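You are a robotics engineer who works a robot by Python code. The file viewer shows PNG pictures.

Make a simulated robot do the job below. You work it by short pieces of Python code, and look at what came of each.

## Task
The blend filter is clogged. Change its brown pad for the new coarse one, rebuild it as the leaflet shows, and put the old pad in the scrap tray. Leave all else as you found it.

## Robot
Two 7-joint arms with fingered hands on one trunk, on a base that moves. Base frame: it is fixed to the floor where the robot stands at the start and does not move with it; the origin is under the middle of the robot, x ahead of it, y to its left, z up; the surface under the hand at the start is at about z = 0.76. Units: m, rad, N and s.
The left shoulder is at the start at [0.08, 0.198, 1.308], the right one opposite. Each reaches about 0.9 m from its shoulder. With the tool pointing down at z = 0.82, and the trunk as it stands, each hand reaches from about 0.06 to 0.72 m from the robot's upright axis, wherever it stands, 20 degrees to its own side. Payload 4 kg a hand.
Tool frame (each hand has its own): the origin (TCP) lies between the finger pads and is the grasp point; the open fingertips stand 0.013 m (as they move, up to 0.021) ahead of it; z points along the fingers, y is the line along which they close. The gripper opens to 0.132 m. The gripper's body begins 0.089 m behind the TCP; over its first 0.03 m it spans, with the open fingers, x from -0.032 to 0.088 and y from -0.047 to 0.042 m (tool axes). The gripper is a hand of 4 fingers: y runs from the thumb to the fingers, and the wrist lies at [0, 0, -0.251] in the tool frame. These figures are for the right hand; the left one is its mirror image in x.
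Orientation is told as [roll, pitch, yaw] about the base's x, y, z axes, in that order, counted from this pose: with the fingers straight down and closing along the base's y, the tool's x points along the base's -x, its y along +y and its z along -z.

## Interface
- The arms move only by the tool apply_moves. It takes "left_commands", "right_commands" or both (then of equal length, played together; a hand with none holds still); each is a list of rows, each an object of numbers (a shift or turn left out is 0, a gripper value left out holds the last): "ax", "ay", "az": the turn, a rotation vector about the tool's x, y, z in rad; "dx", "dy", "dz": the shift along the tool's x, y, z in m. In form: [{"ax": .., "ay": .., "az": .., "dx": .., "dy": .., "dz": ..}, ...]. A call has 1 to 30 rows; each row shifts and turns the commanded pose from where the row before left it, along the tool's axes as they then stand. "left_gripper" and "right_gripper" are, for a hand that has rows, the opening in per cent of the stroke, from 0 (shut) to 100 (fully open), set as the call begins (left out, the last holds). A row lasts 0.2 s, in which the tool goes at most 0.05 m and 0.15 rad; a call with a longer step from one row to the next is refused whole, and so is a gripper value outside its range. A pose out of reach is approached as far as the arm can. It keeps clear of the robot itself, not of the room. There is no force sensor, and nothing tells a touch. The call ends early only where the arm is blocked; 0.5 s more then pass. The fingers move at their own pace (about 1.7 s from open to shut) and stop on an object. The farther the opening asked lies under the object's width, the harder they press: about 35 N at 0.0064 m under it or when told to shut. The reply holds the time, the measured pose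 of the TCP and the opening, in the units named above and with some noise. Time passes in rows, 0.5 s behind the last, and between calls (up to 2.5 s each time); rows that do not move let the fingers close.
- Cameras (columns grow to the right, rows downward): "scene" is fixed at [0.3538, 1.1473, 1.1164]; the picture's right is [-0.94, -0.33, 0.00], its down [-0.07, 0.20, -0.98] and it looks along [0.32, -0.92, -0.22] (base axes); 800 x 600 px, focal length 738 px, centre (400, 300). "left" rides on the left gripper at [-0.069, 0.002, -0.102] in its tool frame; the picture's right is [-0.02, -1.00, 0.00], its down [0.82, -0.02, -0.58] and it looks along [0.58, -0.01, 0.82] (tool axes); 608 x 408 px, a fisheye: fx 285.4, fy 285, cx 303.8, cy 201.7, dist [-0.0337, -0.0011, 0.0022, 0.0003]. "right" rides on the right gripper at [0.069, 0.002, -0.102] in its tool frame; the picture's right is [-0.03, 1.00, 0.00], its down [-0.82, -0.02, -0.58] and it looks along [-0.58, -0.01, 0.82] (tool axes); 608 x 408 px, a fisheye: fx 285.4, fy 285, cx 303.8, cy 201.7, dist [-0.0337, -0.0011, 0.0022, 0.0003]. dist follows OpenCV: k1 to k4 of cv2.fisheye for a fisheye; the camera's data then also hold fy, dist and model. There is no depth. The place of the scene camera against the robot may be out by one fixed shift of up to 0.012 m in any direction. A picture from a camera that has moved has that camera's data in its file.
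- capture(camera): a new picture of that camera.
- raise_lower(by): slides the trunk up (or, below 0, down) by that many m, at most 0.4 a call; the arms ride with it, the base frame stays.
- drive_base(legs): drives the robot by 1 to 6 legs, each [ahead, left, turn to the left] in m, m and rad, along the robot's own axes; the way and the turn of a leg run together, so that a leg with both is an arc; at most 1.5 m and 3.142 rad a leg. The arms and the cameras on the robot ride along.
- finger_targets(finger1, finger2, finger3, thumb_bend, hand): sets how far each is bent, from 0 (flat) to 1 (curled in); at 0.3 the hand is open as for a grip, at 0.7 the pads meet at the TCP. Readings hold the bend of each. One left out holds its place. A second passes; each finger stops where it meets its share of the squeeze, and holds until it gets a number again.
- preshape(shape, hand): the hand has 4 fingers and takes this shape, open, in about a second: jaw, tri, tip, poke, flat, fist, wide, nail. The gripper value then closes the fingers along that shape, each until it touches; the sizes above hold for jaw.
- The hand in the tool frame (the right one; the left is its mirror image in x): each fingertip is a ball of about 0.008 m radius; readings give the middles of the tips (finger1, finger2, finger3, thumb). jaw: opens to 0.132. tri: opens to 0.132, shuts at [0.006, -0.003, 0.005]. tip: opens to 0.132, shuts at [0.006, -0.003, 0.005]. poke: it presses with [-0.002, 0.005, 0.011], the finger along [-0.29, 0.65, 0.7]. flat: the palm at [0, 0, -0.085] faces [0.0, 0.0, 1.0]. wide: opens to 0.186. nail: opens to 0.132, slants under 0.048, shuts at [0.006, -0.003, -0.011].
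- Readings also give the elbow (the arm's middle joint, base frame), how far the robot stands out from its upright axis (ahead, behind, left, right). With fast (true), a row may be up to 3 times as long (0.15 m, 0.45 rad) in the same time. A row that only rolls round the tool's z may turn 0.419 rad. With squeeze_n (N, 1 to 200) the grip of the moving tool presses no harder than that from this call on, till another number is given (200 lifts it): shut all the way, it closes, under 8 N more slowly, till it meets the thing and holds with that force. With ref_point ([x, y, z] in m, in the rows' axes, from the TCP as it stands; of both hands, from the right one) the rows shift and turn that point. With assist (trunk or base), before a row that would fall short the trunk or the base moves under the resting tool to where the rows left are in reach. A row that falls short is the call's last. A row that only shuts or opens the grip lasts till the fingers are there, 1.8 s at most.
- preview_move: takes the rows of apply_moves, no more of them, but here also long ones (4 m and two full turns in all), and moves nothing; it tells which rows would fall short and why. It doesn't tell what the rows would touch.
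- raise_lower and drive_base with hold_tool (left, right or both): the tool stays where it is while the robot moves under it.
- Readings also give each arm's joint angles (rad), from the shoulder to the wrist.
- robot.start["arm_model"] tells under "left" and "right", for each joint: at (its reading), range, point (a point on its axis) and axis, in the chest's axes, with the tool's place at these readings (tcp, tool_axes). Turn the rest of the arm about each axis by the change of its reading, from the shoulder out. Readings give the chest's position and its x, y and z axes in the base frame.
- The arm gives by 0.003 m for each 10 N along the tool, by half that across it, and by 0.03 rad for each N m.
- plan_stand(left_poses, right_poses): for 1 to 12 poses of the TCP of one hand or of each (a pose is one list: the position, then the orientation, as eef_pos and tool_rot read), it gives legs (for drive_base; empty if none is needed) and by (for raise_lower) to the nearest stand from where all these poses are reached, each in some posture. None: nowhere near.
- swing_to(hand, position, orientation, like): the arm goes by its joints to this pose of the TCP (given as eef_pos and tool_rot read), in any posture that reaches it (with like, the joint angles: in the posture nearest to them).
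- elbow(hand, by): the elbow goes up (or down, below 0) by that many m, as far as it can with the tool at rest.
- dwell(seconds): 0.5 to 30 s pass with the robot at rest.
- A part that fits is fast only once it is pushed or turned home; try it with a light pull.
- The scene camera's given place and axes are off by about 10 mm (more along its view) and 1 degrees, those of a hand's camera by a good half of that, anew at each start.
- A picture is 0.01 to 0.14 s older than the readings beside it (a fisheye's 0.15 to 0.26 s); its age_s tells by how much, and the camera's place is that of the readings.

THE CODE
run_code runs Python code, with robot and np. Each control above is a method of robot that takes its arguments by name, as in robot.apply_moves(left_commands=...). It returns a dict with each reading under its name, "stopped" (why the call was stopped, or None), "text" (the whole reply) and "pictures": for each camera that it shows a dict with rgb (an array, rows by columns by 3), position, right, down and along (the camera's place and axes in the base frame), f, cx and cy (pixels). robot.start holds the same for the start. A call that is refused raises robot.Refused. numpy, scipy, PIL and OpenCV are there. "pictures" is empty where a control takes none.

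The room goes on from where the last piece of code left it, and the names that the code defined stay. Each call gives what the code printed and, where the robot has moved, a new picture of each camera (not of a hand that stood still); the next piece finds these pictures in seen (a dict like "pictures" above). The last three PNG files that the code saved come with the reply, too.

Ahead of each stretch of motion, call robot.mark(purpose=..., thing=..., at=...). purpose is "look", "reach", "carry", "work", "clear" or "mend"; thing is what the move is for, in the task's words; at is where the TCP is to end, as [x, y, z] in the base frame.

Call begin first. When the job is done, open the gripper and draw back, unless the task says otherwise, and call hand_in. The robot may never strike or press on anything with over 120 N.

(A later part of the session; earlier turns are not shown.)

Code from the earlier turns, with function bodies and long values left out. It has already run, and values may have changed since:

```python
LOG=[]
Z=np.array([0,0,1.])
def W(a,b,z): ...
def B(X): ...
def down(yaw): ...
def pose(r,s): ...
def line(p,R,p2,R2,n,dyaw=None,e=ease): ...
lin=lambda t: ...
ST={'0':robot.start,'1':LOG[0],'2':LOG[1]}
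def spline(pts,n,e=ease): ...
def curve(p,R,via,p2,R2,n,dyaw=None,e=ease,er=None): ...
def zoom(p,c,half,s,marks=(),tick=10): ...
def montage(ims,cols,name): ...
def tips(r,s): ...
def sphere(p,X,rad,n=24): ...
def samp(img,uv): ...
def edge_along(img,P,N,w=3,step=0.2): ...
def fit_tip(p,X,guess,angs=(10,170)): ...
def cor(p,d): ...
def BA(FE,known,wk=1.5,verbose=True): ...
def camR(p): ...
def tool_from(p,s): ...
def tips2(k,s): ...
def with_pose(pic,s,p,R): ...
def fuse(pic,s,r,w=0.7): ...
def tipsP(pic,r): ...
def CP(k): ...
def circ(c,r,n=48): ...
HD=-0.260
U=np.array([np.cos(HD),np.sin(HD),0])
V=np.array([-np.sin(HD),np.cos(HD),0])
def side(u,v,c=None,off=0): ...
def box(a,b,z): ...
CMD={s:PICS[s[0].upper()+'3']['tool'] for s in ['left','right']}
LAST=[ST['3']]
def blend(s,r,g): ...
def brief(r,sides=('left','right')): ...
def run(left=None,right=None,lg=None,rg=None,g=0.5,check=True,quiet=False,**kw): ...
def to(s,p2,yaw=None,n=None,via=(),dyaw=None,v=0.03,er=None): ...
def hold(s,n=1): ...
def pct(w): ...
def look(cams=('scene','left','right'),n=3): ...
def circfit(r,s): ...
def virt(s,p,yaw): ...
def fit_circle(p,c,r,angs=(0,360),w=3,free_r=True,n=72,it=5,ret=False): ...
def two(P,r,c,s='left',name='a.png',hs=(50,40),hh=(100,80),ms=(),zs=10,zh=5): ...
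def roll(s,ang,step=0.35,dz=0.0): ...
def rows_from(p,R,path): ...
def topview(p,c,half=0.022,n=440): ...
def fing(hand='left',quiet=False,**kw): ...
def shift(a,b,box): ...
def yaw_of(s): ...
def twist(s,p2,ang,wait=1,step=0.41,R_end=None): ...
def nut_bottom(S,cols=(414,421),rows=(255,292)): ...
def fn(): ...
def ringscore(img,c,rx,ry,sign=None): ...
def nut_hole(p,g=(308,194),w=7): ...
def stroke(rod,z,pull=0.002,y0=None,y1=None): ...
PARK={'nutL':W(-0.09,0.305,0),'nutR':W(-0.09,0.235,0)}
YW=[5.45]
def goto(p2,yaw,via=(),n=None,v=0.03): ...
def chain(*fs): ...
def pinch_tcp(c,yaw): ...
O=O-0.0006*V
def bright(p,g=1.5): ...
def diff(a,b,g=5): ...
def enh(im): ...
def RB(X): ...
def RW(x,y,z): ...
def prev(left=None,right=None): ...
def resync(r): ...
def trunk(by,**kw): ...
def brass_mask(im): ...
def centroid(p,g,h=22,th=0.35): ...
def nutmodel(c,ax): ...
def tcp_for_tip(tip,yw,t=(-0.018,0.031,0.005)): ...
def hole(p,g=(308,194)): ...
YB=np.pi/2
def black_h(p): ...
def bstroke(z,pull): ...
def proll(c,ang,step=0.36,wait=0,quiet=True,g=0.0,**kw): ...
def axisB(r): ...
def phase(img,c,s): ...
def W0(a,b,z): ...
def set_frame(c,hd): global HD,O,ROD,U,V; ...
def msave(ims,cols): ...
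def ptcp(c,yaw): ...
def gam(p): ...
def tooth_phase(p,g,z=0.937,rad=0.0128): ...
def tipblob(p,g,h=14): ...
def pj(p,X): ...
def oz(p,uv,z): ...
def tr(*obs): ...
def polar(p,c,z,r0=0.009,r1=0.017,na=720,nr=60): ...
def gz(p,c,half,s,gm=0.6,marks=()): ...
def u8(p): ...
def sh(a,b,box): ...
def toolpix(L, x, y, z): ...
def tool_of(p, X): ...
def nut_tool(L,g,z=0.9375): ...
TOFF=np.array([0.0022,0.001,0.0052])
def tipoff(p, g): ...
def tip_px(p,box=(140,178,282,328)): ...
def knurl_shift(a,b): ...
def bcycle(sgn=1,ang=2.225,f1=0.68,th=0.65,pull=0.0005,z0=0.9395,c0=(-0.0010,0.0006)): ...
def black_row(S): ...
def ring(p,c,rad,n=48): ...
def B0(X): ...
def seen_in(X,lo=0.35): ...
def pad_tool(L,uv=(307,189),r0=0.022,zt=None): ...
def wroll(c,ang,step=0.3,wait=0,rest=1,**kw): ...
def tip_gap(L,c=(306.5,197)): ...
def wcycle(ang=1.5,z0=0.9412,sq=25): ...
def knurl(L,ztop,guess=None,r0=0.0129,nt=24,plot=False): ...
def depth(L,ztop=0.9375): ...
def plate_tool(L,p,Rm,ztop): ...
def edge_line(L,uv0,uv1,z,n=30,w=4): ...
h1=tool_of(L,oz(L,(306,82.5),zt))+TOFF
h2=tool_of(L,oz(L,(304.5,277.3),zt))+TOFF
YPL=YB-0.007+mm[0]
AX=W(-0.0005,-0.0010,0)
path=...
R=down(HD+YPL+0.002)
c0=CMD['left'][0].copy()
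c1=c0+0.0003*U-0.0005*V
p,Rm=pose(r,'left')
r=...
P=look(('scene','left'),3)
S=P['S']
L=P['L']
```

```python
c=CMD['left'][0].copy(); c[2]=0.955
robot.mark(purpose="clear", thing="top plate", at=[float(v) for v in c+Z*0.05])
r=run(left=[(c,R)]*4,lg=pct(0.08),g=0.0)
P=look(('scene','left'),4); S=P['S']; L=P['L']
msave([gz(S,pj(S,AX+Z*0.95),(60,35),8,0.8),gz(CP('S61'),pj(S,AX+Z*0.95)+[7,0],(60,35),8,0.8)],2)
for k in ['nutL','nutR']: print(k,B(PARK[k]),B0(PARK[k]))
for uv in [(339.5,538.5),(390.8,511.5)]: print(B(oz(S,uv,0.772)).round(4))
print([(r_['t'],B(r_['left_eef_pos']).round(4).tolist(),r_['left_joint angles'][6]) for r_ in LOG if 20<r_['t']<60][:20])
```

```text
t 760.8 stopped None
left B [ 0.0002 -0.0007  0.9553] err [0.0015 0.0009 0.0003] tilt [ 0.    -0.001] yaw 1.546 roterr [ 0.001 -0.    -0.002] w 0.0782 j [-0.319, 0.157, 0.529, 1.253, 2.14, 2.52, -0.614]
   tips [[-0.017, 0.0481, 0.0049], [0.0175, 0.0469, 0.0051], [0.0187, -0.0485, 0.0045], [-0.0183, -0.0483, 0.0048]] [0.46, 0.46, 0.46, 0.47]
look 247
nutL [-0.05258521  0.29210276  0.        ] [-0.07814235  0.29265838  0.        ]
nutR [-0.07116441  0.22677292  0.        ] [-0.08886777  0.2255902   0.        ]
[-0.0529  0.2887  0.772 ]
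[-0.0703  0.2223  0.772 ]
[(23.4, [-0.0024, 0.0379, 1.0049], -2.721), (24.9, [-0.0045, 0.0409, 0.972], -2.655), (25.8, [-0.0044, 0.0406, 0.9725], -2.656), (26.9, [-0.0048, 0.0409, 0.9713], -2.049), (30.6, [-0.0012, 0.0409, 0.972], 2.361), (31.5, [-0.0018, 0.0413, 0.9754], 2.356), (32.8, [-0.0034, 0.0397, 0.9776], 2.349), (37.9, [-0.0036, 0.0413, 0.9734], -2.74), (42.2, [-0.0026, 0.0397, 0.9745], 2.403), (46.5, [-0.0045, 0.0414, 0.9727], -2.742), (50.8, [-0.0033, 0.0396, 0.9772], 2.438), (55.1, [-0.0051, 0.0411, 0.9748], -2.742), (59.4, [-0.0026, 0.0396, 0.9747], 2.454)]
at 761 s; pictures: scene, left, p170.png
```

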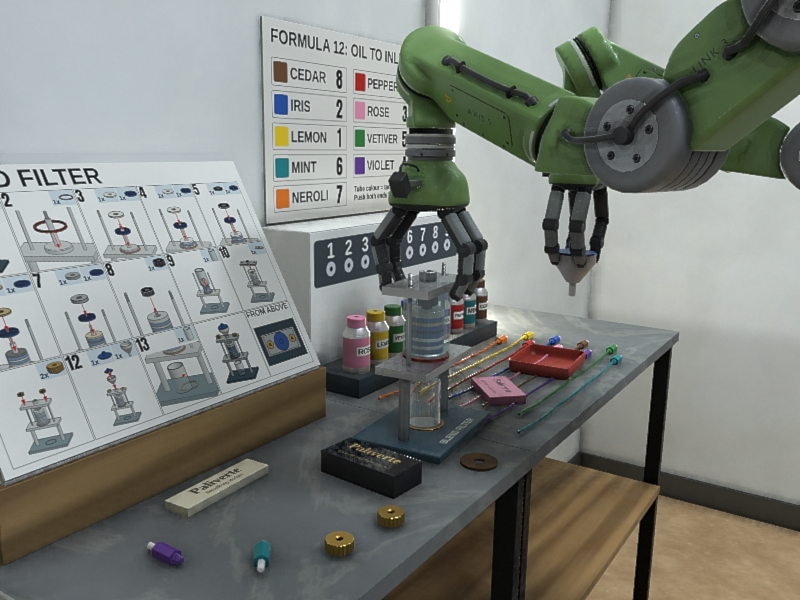

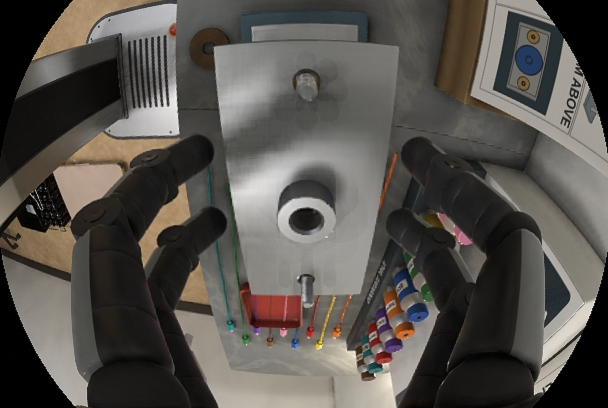

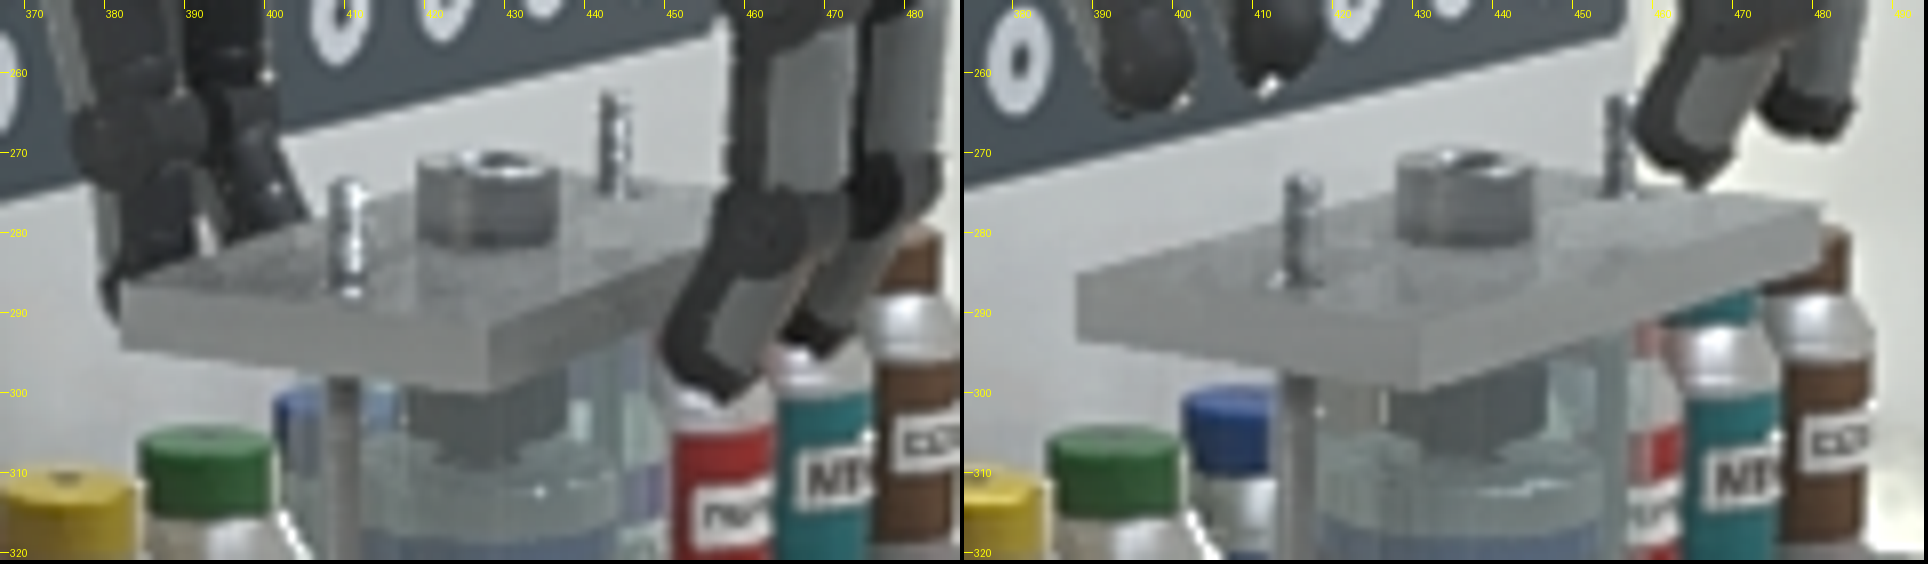

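```python
N1=W(-0.0527,0.2905,0)
r=run(left=goto(W(0,0,0.995),YB,n=2),g=0.0,quiet=True)
robot.mark(purpose="reach", thing="brass nut", at=[float(N1[0]),float(N1[1]),0.774])
YN1=3.3
c=N1+Z*0.797
path=goto(c,YN1,via=[W(-0.005,0.015,1.012),W(-0.025,0.085,1.012),W(-0.048,0.21,0.93),N1+Z*0.84-0.008*V],n=15)
print([B(p).round(3).tolist() for p,R in path])
r=run(left=path+[path[-1]]*2,lg=pct(0.026),g=0.0)
P=look(('scene','left'),3); S=P['S']; L=P['L']
rs=fit_circle(L,N1+Z*0.772,0.0125,w=7); rs=fit_circle(L,rs[0],0.0125,w=3); tl=tool_of(L,rs[0])+TOFF; print(B(rs[0]).round(4),rs[1:],tl.round(4))
msave([gz(L,(304,170),(80,66),6,0.7,marks=[np.array(ring(L,rs[0],rs[1])),pj(L,rs[0])])],1)
```

```text
[[-0.003, 0.009, 1.008], [-0.008, 0.023, 1.012], [-0.015, 0.047, 1.012], [-0.023, 0.076, 1.012], [-0.029, 0.104, 1.009], [-0.035, 0.134, 0.996], [-0.04, 0.163, 0.974], [-0.045, 0.191, 0.948], [-0.049, 0.216, 0.924], [-0.051, 0.241, 0.901], [-0.052, 0.263, 0.876], [-0.053, 0.278, 0.852], [-0.053, 0.285, 0.831], [-0.053, 0.289, 0.811], [-0.053, 0.291, 0.797]]
t 765.2 stopped None
left B [-0.0503  0.2905  0.7967] err [ 0.0024  0.     -0.0003] tilt [ 0.001 -0.002] yaw -2.987 roterr [-0.001  0.002 -0.004] w 0.026 j [0.377, 0.084, 0.087, 1.424, 2.508, 1.944, 0.808]
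   tips [[-0.0185, 0.021, 0.0051], [0.0178, 0.0211, 0.0048], [0.0175, -0.0197, 0.0056], [-0.0177, -0.0207, 0.0048]] [0.62, 0.62, 0.63, 0.62]
look 248
[-0.0524  0.2923  0.772 ] (np.float64(0.013056761062067886), 0.2782143570262524) [-0.0021 -0.0007  0.0245]
at 765 s; pictures: scene, left, p171.png
```

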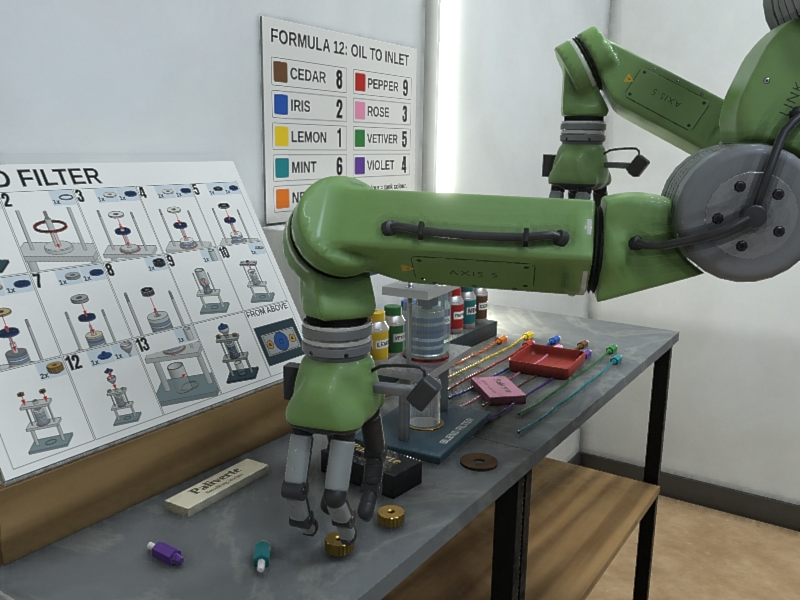

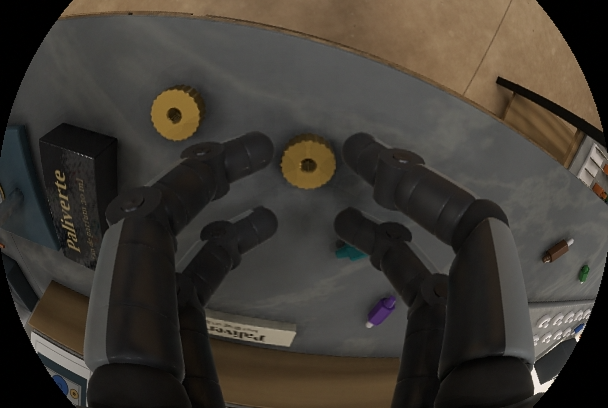

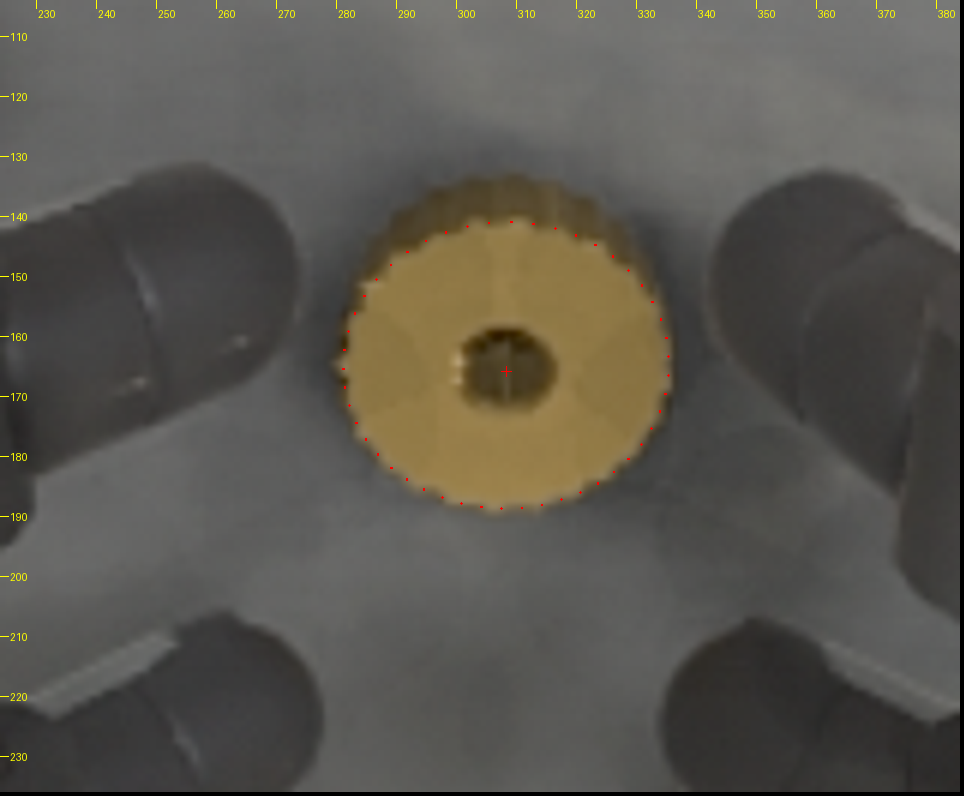

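```python
p,Rm=pose(LAST[0],'left')
c=CMD['left'][0]+0.7*(Rm@np.array([tl[0],tl[1],0])); c[2]=0.7738
path=goto(c,YN1,n=4)
r=run(left=path+[path[-1]],g=0.0)
P=look(('left',),2); A=P['L']
rs=fit_circle(A,rs[0],0.013,w=5); tl=tool_of(A,rs[0])+TOFF; print(tl.round(4))
ims=[gz(A,(304,190),(60,50),6,0.7)]
if np.hypot(tl[0],tl[1])<0.003:
    r=run(left=hold('left',1),lg=0,squeeze_n=25,g=0.0)
    robot.mark(purpose="carry", thing="brass nut", at=[float(v) for v in AX+0.0487*V+Z*0.974])
    path=goto(c+Z*0.025,YN1,n=3)
    r=run(left=path+[path[-1]],g=0.0)
    P=look(('scene','left'),3); S=P['S']; L=P['L']
    ims+=[gz(L,(304,190),(60,50),6,0.7),gz(S,pj(S,c+Z*0.02),(45,37),8,0.7)]
msave(ims,3)
```

```text
t 766.3 stopped None
left B [-0.0515  0.2936  0.775 ] err [0.0027 0.0028 0.0012] tilt [ 0.001 -0.004] yaw -2.987 roterr [-0.001  0.004 -0.004] w 0.0262 j [0.382, 0.113, 0.047, 1.36, 2.56, 1.841, 0.853]
   tips [[-0.0185, 0.021, 0.0051], [0.0178, 0.0211, 0.0048], [0.0175, -0.0197, 0.0056], [-0.0177, -0.0207, 0.0048]] [0.62, 0.62, 0.63, 0.62]
look 249
[-0.0026  0.0012  0.0027]
t 767.8 stopped None
left B [-0.0532  0.2926  0.7744] err [0.001  0.0019 0.0006] tilt [ 0.001 -0.004] yaw -2.987 roterr [-0.001  0.004 -0.004] w 0.0 j [0.382, 0.113, 0.047, 1.358, 2.56, 1.84, 0.855]
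   tips [[-0.0178, 0.006, 0.0041], [0.018, 0.0049, 0.0042], [0.0183, -0.0049, 0.0042], [-0.0189, -0.0043, 0.0036]] [0.71, 0.71, 0.71, 0.71]
t 768.9 stopped None
left B [-0.053   0.2921  0.7996] err [0.0012 0.0014 0.0008] tilt [0.001 0.   ] yaw -2.987 roterr [-0.001 -0.    -0.004] w 0.0 j [0.384, 0.075, 0.098, 1.431, 2.503, 1.955, 0.796]
   tips [[-0.0178, 0.006, 0.0041], [0.018, 0.0049, 0.0042], [0.018, -0.0053, 0.0027], [-0.0194, -0.003, 0.0042]] [0.71, 0.72, 0.72, 0.71]
look 250
at 769 s; pictures: scene, left
```

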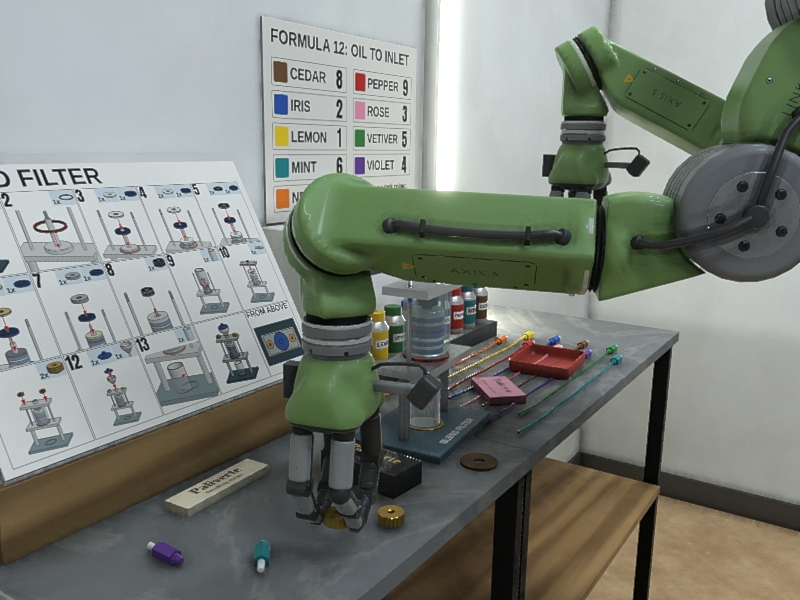

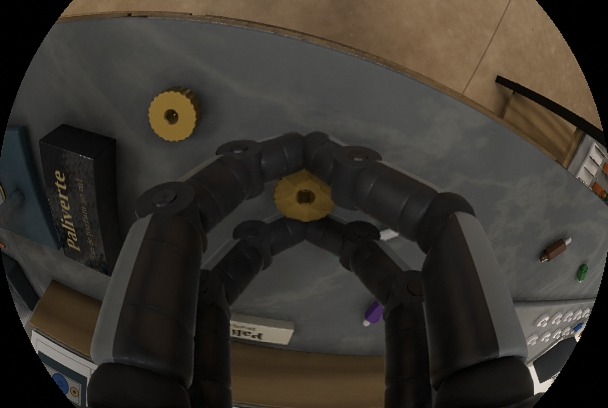

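```python
L=CP('L250'); S=CP('S250'); p,Rm=pose(ST['250'],'left')
for dz in [0.001,0.002,0.003]:
    rs=fit_circle(L,oz(L,(305,196.5),p[2]-dz),0.0039,w=3); print(dz,(tool_of(L,rs[0])+TOFF).round(4),rs[1:])
    r2=fit_circle(L,rs[0],0.013,angs=(-60,60),w=2); print('   outline',(tool_of(L,r2[0])+TOFF).round(4),r2[1:])
msave([gz(L,(304,195),(45,40),10,0.7,marks=[np.array(ring(L,rs[0],rs[1],24)),np.array(ring(L,rs[0],0.013))]),gz(S,pj(S,p-Z*0.005),(45,40),10,0.7,marks=[np.array(ring(S,p-Z*0.014,0.013))])],2)
```

```text
0.001 [0.0002 0.0007 0.001 ] (np.float64(0.0039338735379425985), 0.24796872263688466)
   outline [-0.001   0.0004  0.001 ] (np.float64(0.01387637124541328), 0.38249765953499926)
0.002 [0.0009 0.0007 0.002 ] (np.float64(0.003974195751326567), 0.24796874255713974)
   outline [-0.0003  0.0004  0.002 ] (np.float64(0.014018704760113687), 0.38246317558257925)
0.003 [0.0016 0.0006 0.003 ] (np.float64(0.004014518125545418), 0.24796848034992533)
   outline [0.0003 0.0004 0.003 ] (np.float64(0.014160671385499795), 0.3825523311315121)
at 769 s; pictures: p173.png
```

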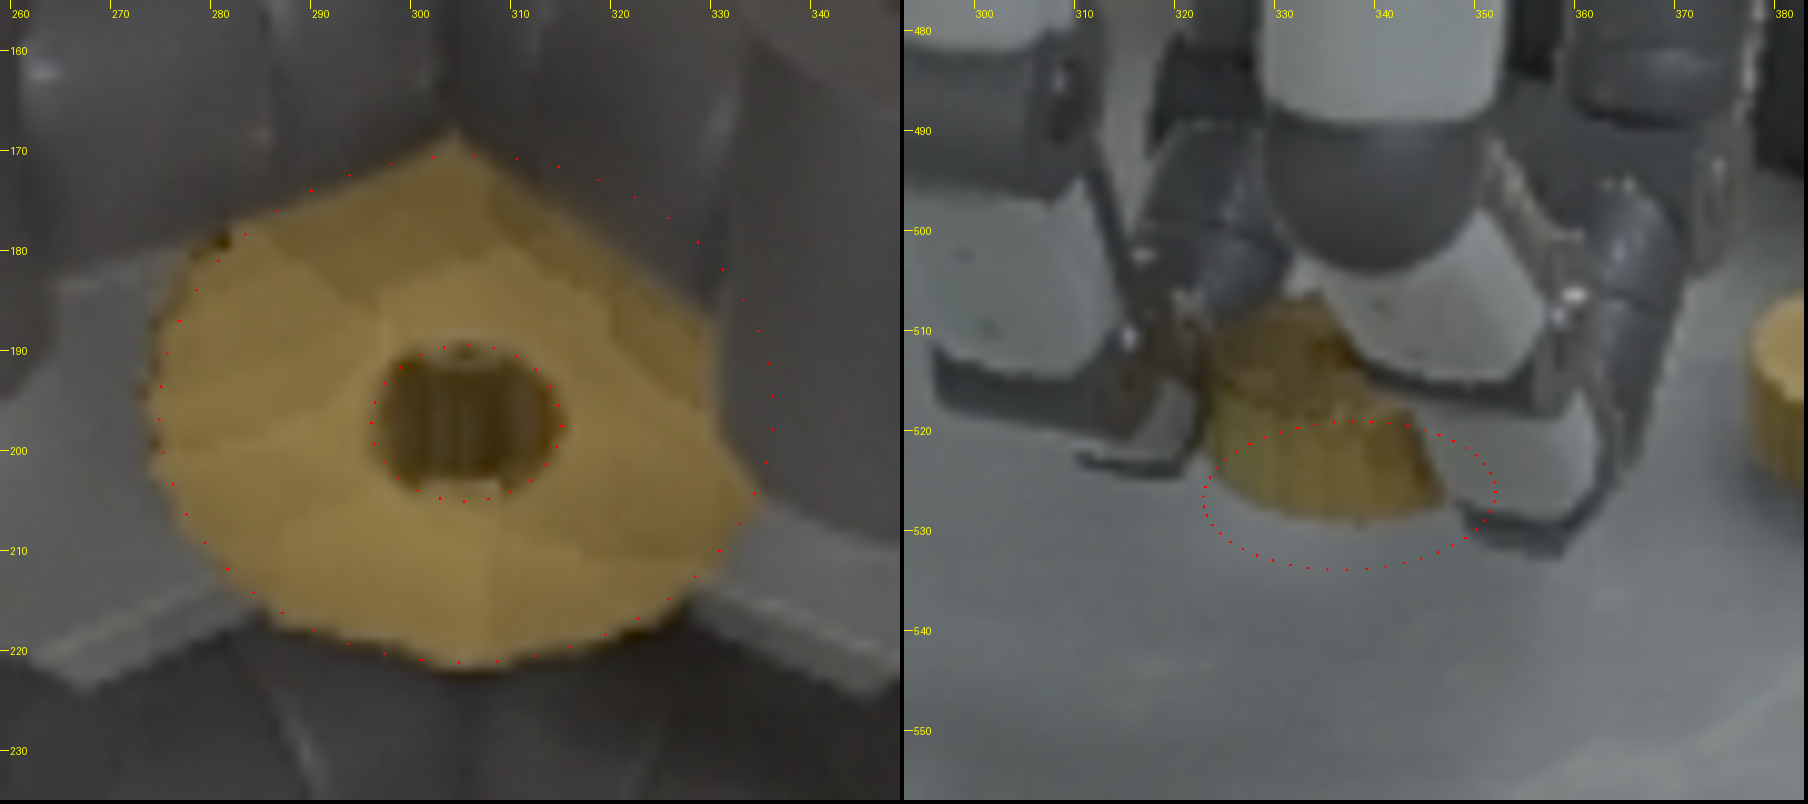

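```python
hl=np.array([-0.0005,0.0007,0.0])
RL=W(-0.0003,0.0478,0); RR=W(-0.0009,-0.0496,0)
YS=5.25
off=down(HD+YS)@hl
c=RL-off+Z*0.9905-0.0012*U-0.001*V
path=goto(c,YS,via=[W(-0.05,0.275,0.86),W(-0.035,0.19,0.97),W(-0.012,0.09,1.018),c+Z*0.017+0.004*V],n=17)
print([B(p).round(3).tolist() for p,R in path])
r=run(left=path+[path[-1]]*2,g=0.0)
P=look(('scene','left'),3); S=P['S']; L=P['L']
p,Rm=pose(r,'left'); print('hole',B(p+Rm@hl).round(4))
msave([gz(S,pj(S,RL+Z*0.98),(40,40),10,0.8),gz(L,(304,175),(100,100),4,0.7,marks=[pj(L,RL+Z*0.9735),pj(L,RR+Z*0.9735),pj(L,AX+Z*0.972)])],2)
```

```text
[[-0.054, 0.289, 0.81], [-0.053, 0.286, 0.825], [-0.051, 0.281, 0.843], [-0.05, 0.274, 0.863], [-0.048, 0.263, 0.885], [-0.045, 0.249, 0.908], [-0.042, 0.232, 0.93], [-0.039, 0.212, 0.952], [-0.035, 0.191, 0.969], [-0.031, 0.168, 0.986], [-0.025, 0.144, 1.001], [-0.019, 0.12, 1.012], [-0.014, 0.097, 1.018], [-0.008, 0.075, 1.017], [-0.003, 0.056, 1.011], [-0.002, 0.049, 1.003], [-0.002, 0.047, 0.99]]
t 772.8 stopped None
left B [-0.0013  0.0473  0.9924] err [0.0011 0.0004 0.0019] tilt [0.003 0.   ] yaw -1.033 roterr [ 0.001 -0.003  0.001] w 0.0 j [-0.225, 0.042, 0.723, 1.265, 1.951, 2.742, 2.81]
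   tips [[-0.0178, 0.006, 0.0041], [0.018, 0.0049, 0.0042], [0.018, -0.0053, 0.0027], [-0.0194, -0.003, 0.0042]] [0.71, 0.72, 0.72, 0.71]
look 251
hole [-0.0004  0.0472  0.9924]
at 773 s; pictures: scene, left, p174.png
```

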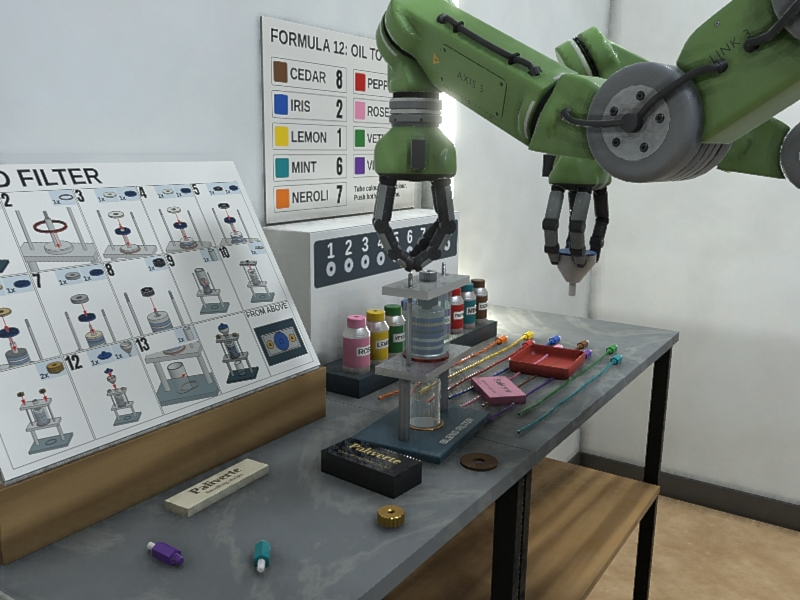

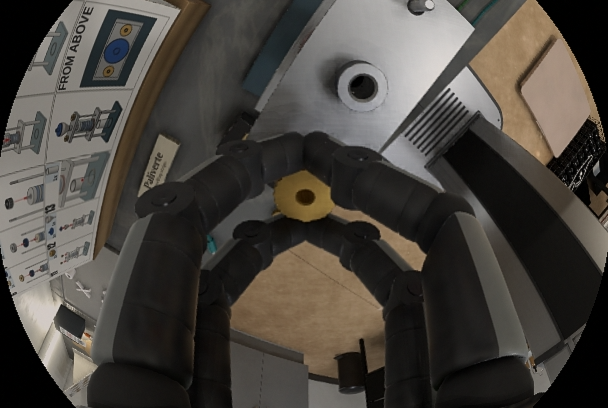

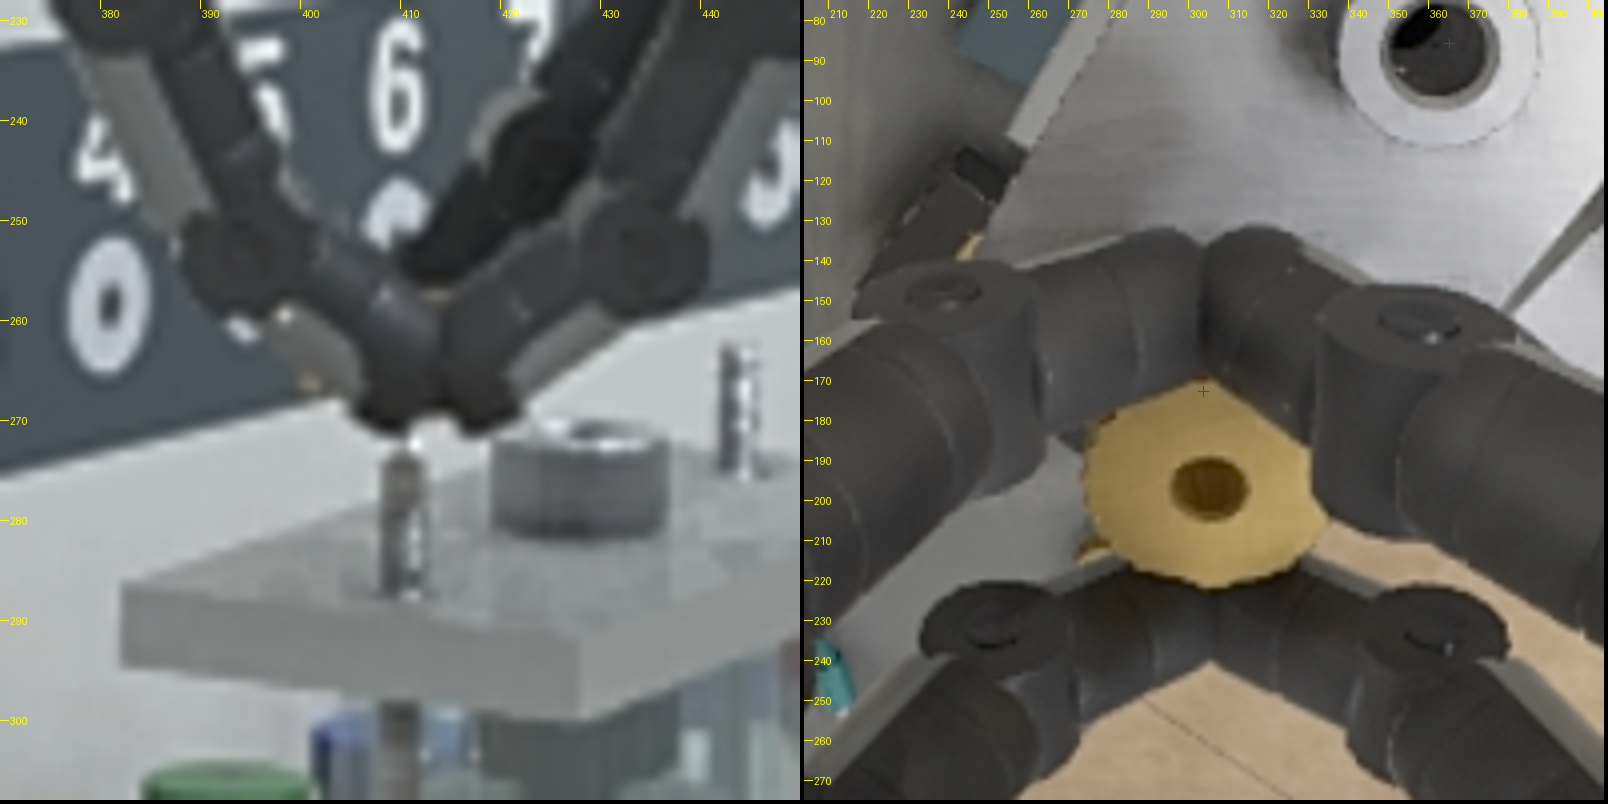

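```python
rk=fit_circle(L,oz(L,(363,88),0.972),0.0064,w=3); print('socket',B(rk[0]).round(4),rk[1:])
L7=CP('L247'); rk7=fit_circle(L7,oz(L7,(307,218),0.972),0.0064,w=3); print('socket from before',B(rk7[0]).round(4),rk7[1:])
rl7=fit_circle(L7,RL+Z*0.9735,0.0022,w=5); print('rod from before',B(rl7[0]).round(4),rl7[1:])
hh=fit_circle(L,oz(L,(305.5,197),p[2]),0.0039,w=3); print('hole',B(hh[0]).round(4),hh[1:])
rod=rk[0]+(rl7[0]-rk7[0]); print('rod',B(rod).round(4)); e=rod-hh[0]; e[2]=0; print(B(O+e).round(4))
```

```text
socket [-0.0004  0.0004  0.972 ] (np.float64(0.006492930918572238), 0.09906798957569576)
socket from before [-0.0001  0.0005  0.972 ] (np.float64(0.006426441494614902), 0.10357766866467014)
rod from before [0.0006 0.0488 0.9735] (np.float64(0.003126346012464187), 0.7547004220661958)
hole [-0.0014  0.0483  0.9924] (np.float64(0.004023703865826967), 0.12136433799683766)
rod [0.0004 0.0487 0.9735]
[0.0017 0.0004 0.    ]
at 773 s; pictures: none, as the robot has not moved
```

```python
R=down(HD+YS); c0=CMD['left'][0].copy(); c1=c0+0.0010*U; c1[2]=0.9845
r=run(left=[(c0+(c1-c0)*0.6,R),(c1,R),(c1,R)],g=0.0,quiet=True)
p,Rm=pose(r,'left'); h=p+Rm@hl; print('hole',B(h).round(4))
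e=W(0.0003,0.0474,0)-h; e[2]=0
if np.linalg.norm(e)<0.0016:
    c1=c1+0.4*e; c2=c1.copy(); c2[2]=0.9735
    r=run(left=[(c1+(c2-c1)*k,R) for k in (0.12,0.3,0.55,0.8,1.0,1.0)],g=0.0)
P=look(('scene','left'),3); S=P['S']; L=P['L']
p,Rm=pose(r,'left'); print('hole',B(p+Rm@hl).round(4))
msave([gz(S,pj(S,RL+Z*0.97),(40,40),10,0.8),gz(L,(305,195),(50,50),8,0.7)],2)
```

```text
hole [0.0014 0.0473 0.9865]
t 774.9 stopped None
left B [-0.001   0.0464  0.9754] err [ 0.0008 -0.0005  0.0019] tilt [ 0.004 -0.001] yaw -1.034 roterr [ 0.001 -0.004 -0.001] w 0.0 j [-0.222, 0.072, 0.62, 1.311, 2.026, 2.658, 2.878]
   tips [[-0.0178, 0.006, 0.0041], [0.018, 0.0049, 0.0042], [0.018, -0.0053, 0.0027], [-0.0194, -0.003, 0.0042]] [0.71, 0.72, 0.72, 0.71]
look 252
hole [-0.0002  0.0463  0.9754]
at 775 s; pictures: scene, left, p175.png
```

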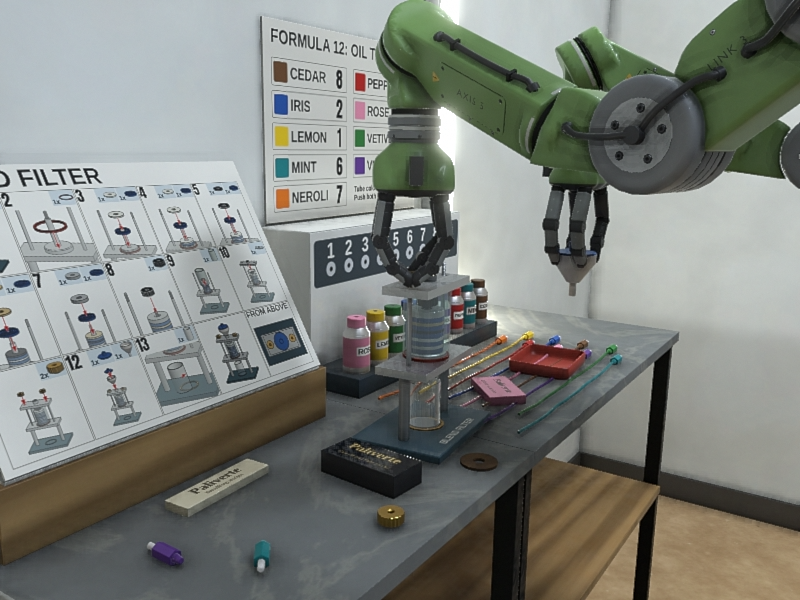

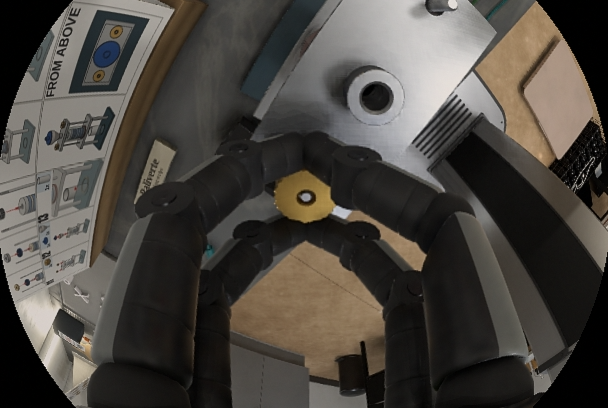

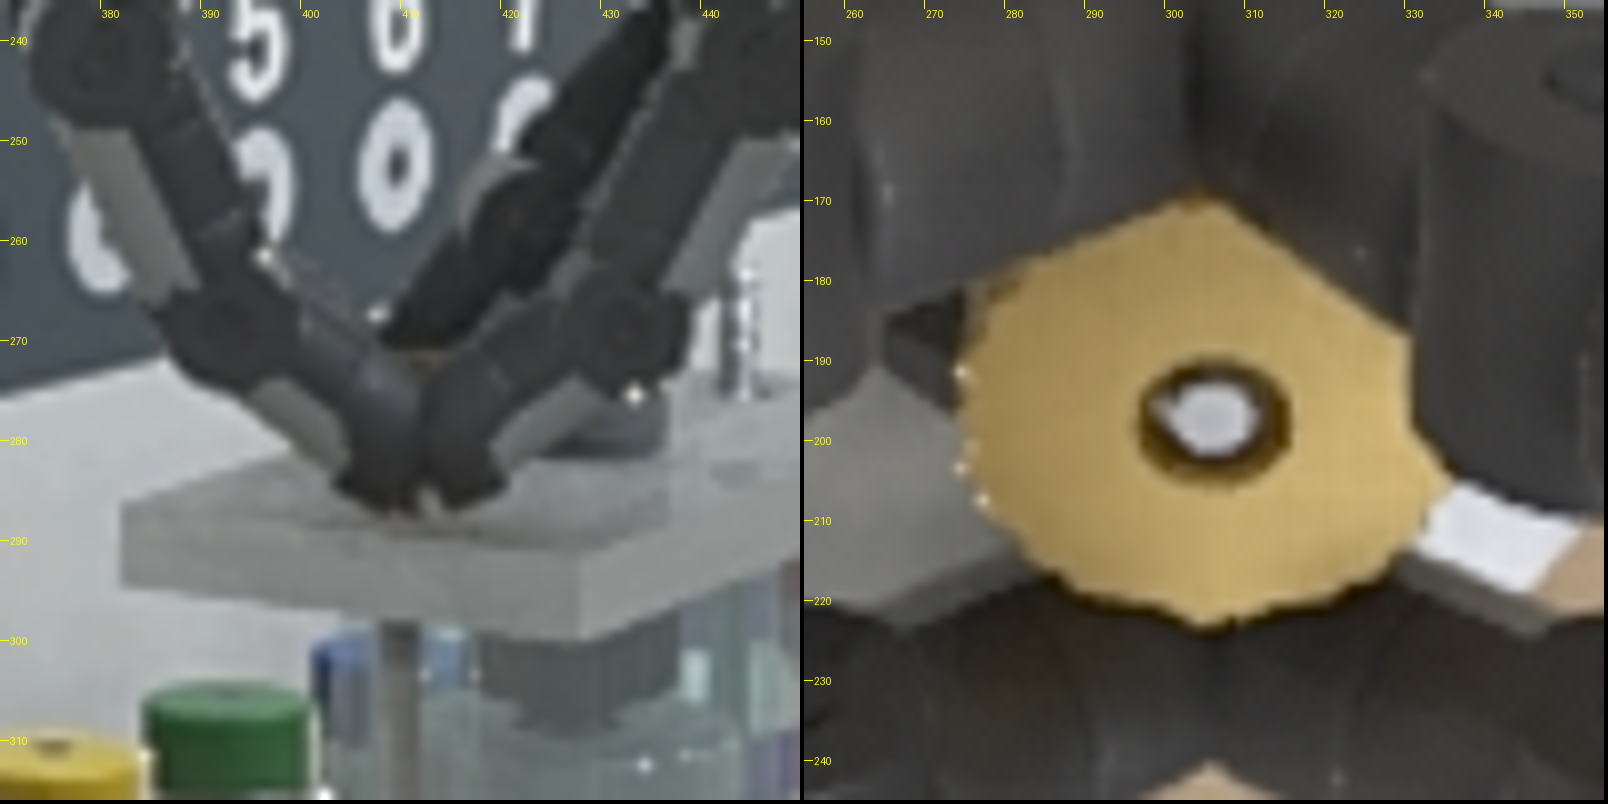

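```python
def tipoff_mm(L,g=(306,197)):
    h,t=nut_hole(L,g); return h.round(1),round(float((t[1]-h[1])/1.33),2)
print(tipoff_mm(L))
robot.mark(purpose="work", thing="brass nut", at=[float(v) for v in RL+Z*0.973])
YE=-0.80
c=W(-0.0005,0.0476,0.9730)
r=wroll(c,YE-YW[0],step=0.41,rest=0)
P=look(('scene','left'),3); S=P['S']; L=P['L']
SREF=CP('S247')
print(tipoff_mm(L),sh(SREF,S,(375,355,470,445)))
msave([gz(S,pj(S,RL+Z*0.97),(40,40),8,0.8),gz(L,(305,195),(40,40),8,0.7)],2)
```

```text
(array([306.2, 197.8]), -0.3)
t 778.5 stopped None
left B [0.001  0.0478 0.9723] err [ 0.0015  0.0002 -0.0007] tilt [0.002 0.002] yaw -0.806 roterr [ 0.003 -0.    -0.006] w 0.0 j [-0.218, -0.223, 1.452, 0.469, 2.424, 2.094, -2.779]
   tips [[-0.0178, 0.006, 0.0041], [0.018, 0.0049, 0.0042], [0.0184, -0.0052, 0.0041], [-0.0194, -0.003, 0.0042]] [0.71, 0.72, 0.72, 0.71]
look 253
(array([308. , 197.8]), 0.75) [ 0.01 -0.01]
at 779 s; pictures: scene, left, p176.png
```

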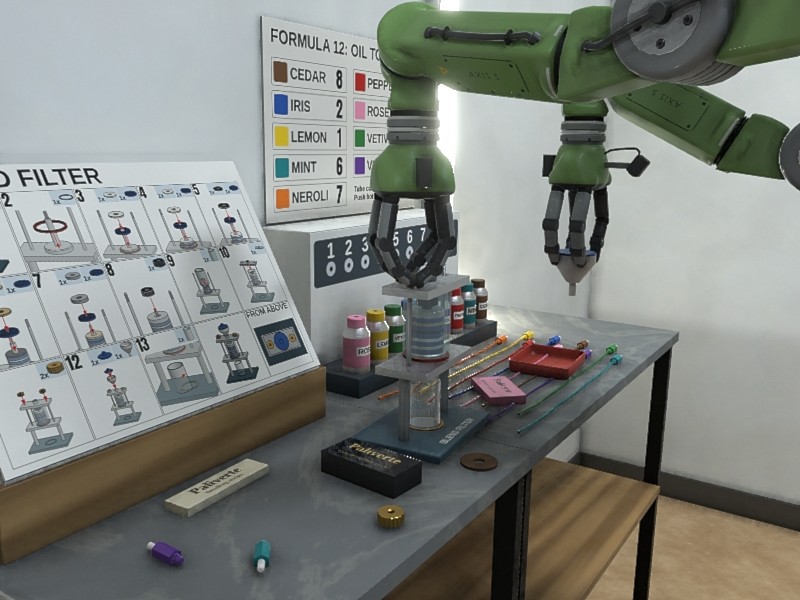

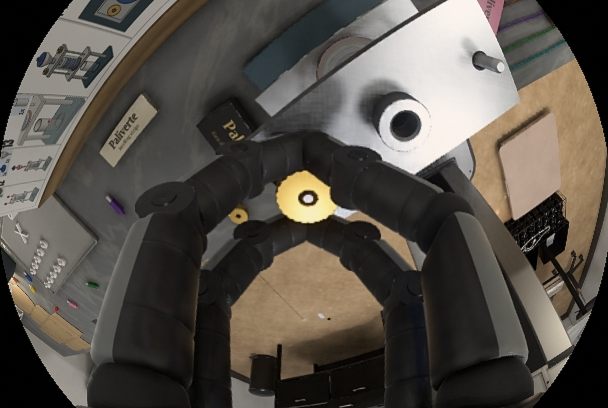

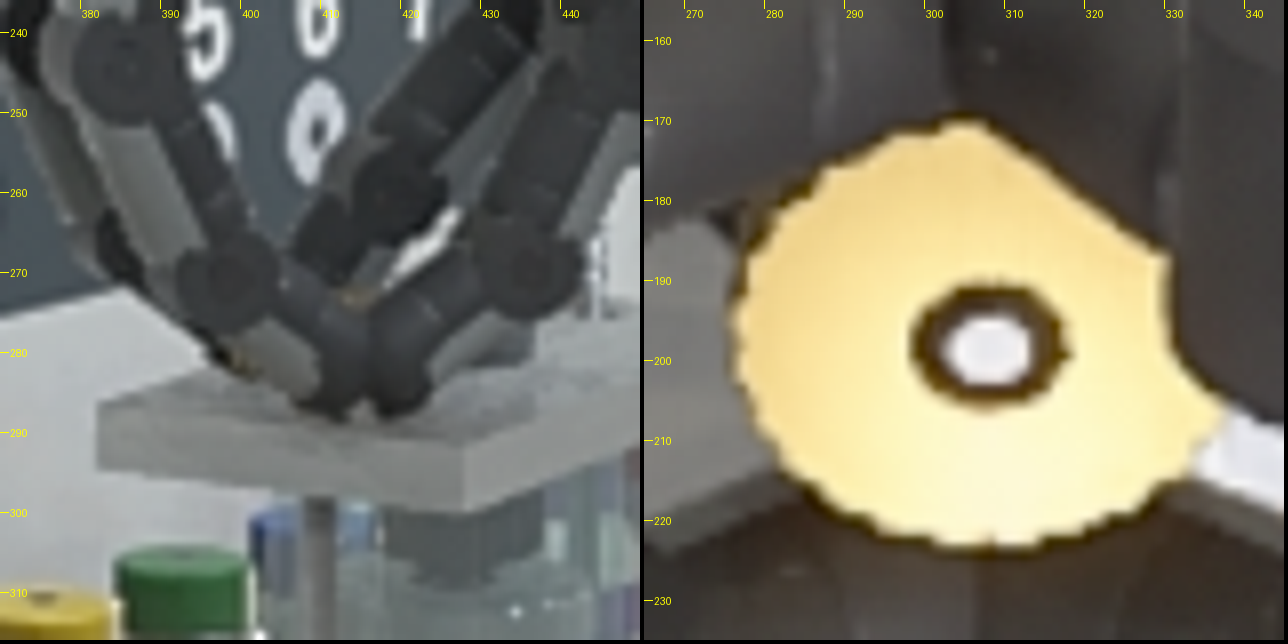

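```python
def brass_cycle(rod,z,y0,y1,sq=25,step=0.41,wait=2):
    c=rod+Z*z
    robot.mark(purpose="work", thing="brass nut", at=[float(v) for v in c])
    r0=wroll(c+Z*0.0005,y0-YW[0],step=0.41,wait=1,rest=0,lg=pct(0.021),quiet=True)
    A=look(('left',),2)['L']
    r=wroll(c,y1-y0,step=step,wait=wait,rest=0,lg=0,squeeze_n=sq,quiet=True)
    P=look(('scene','left'),3)
    st=sh(SREF,P['S'],(375,355,470,445))
    print('t',r['t'],B(r0['left_eef_pos']).round(4),r0['left_joint angles'][6],B(r['left_eef_pos']).round(4),r['left_joint angles'][6],np.abs(np.array(r['left_fingertips'])[:,1]),'stand',st,tipoff_mm(A),tipoff_mm(P['L']))
    return A,P['L'],P['S'],st
ims=[]
for z in (0.9725,0.9718,0.9712):
    A,L,S,st=brass_cycle(W(-0.0008,0.0476,0),z,5.25,-0.8)
    ims+=[gz(A,(306,197),(40,32),6,0.8),gz(L,(306,197),(40,32),6,0.8)]
    if np.abs(st).max()>0.3: break
msave(ims[0::2]+ims[1::2],len(ims)//2)
```

```text
look 254
look 255
t 787.8 [0.002  0.0503 0.9728] 2.82 [0.0002 0.0473 0.9703] -2.819 [0.0054 0.0034 0.003  0.0005] stand [ 0.   -0.01] (array([310.5, 197.8]), 0.75) (array([307.8, 198.5]), 1.5)
look 256
look 257
t 797.0 [0.0004 0.0489 0.972 ] 2.752 [0.     0.0469 0.9732] -2.845 [0.0045 0.0041 0.0047 0.0029] stand [-0.01 -0.01] (array([311. , 197.2]), 1.65) (array([308., 198.]), 2.56)
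look 258
look 259
t 805.6 [0.0004 0.0505 0.973 ] 2.756 [0.0086 0.0562 0.9731] -2.862 [0.0122 0.0035 0.0075 0.0049] stand [ 1.65 -1.28] (array([312. , 194.5]), 2.26) (array([302.2, 203.5]), 0.75)
at 806 s; pictures: scene, left, p177.png
```

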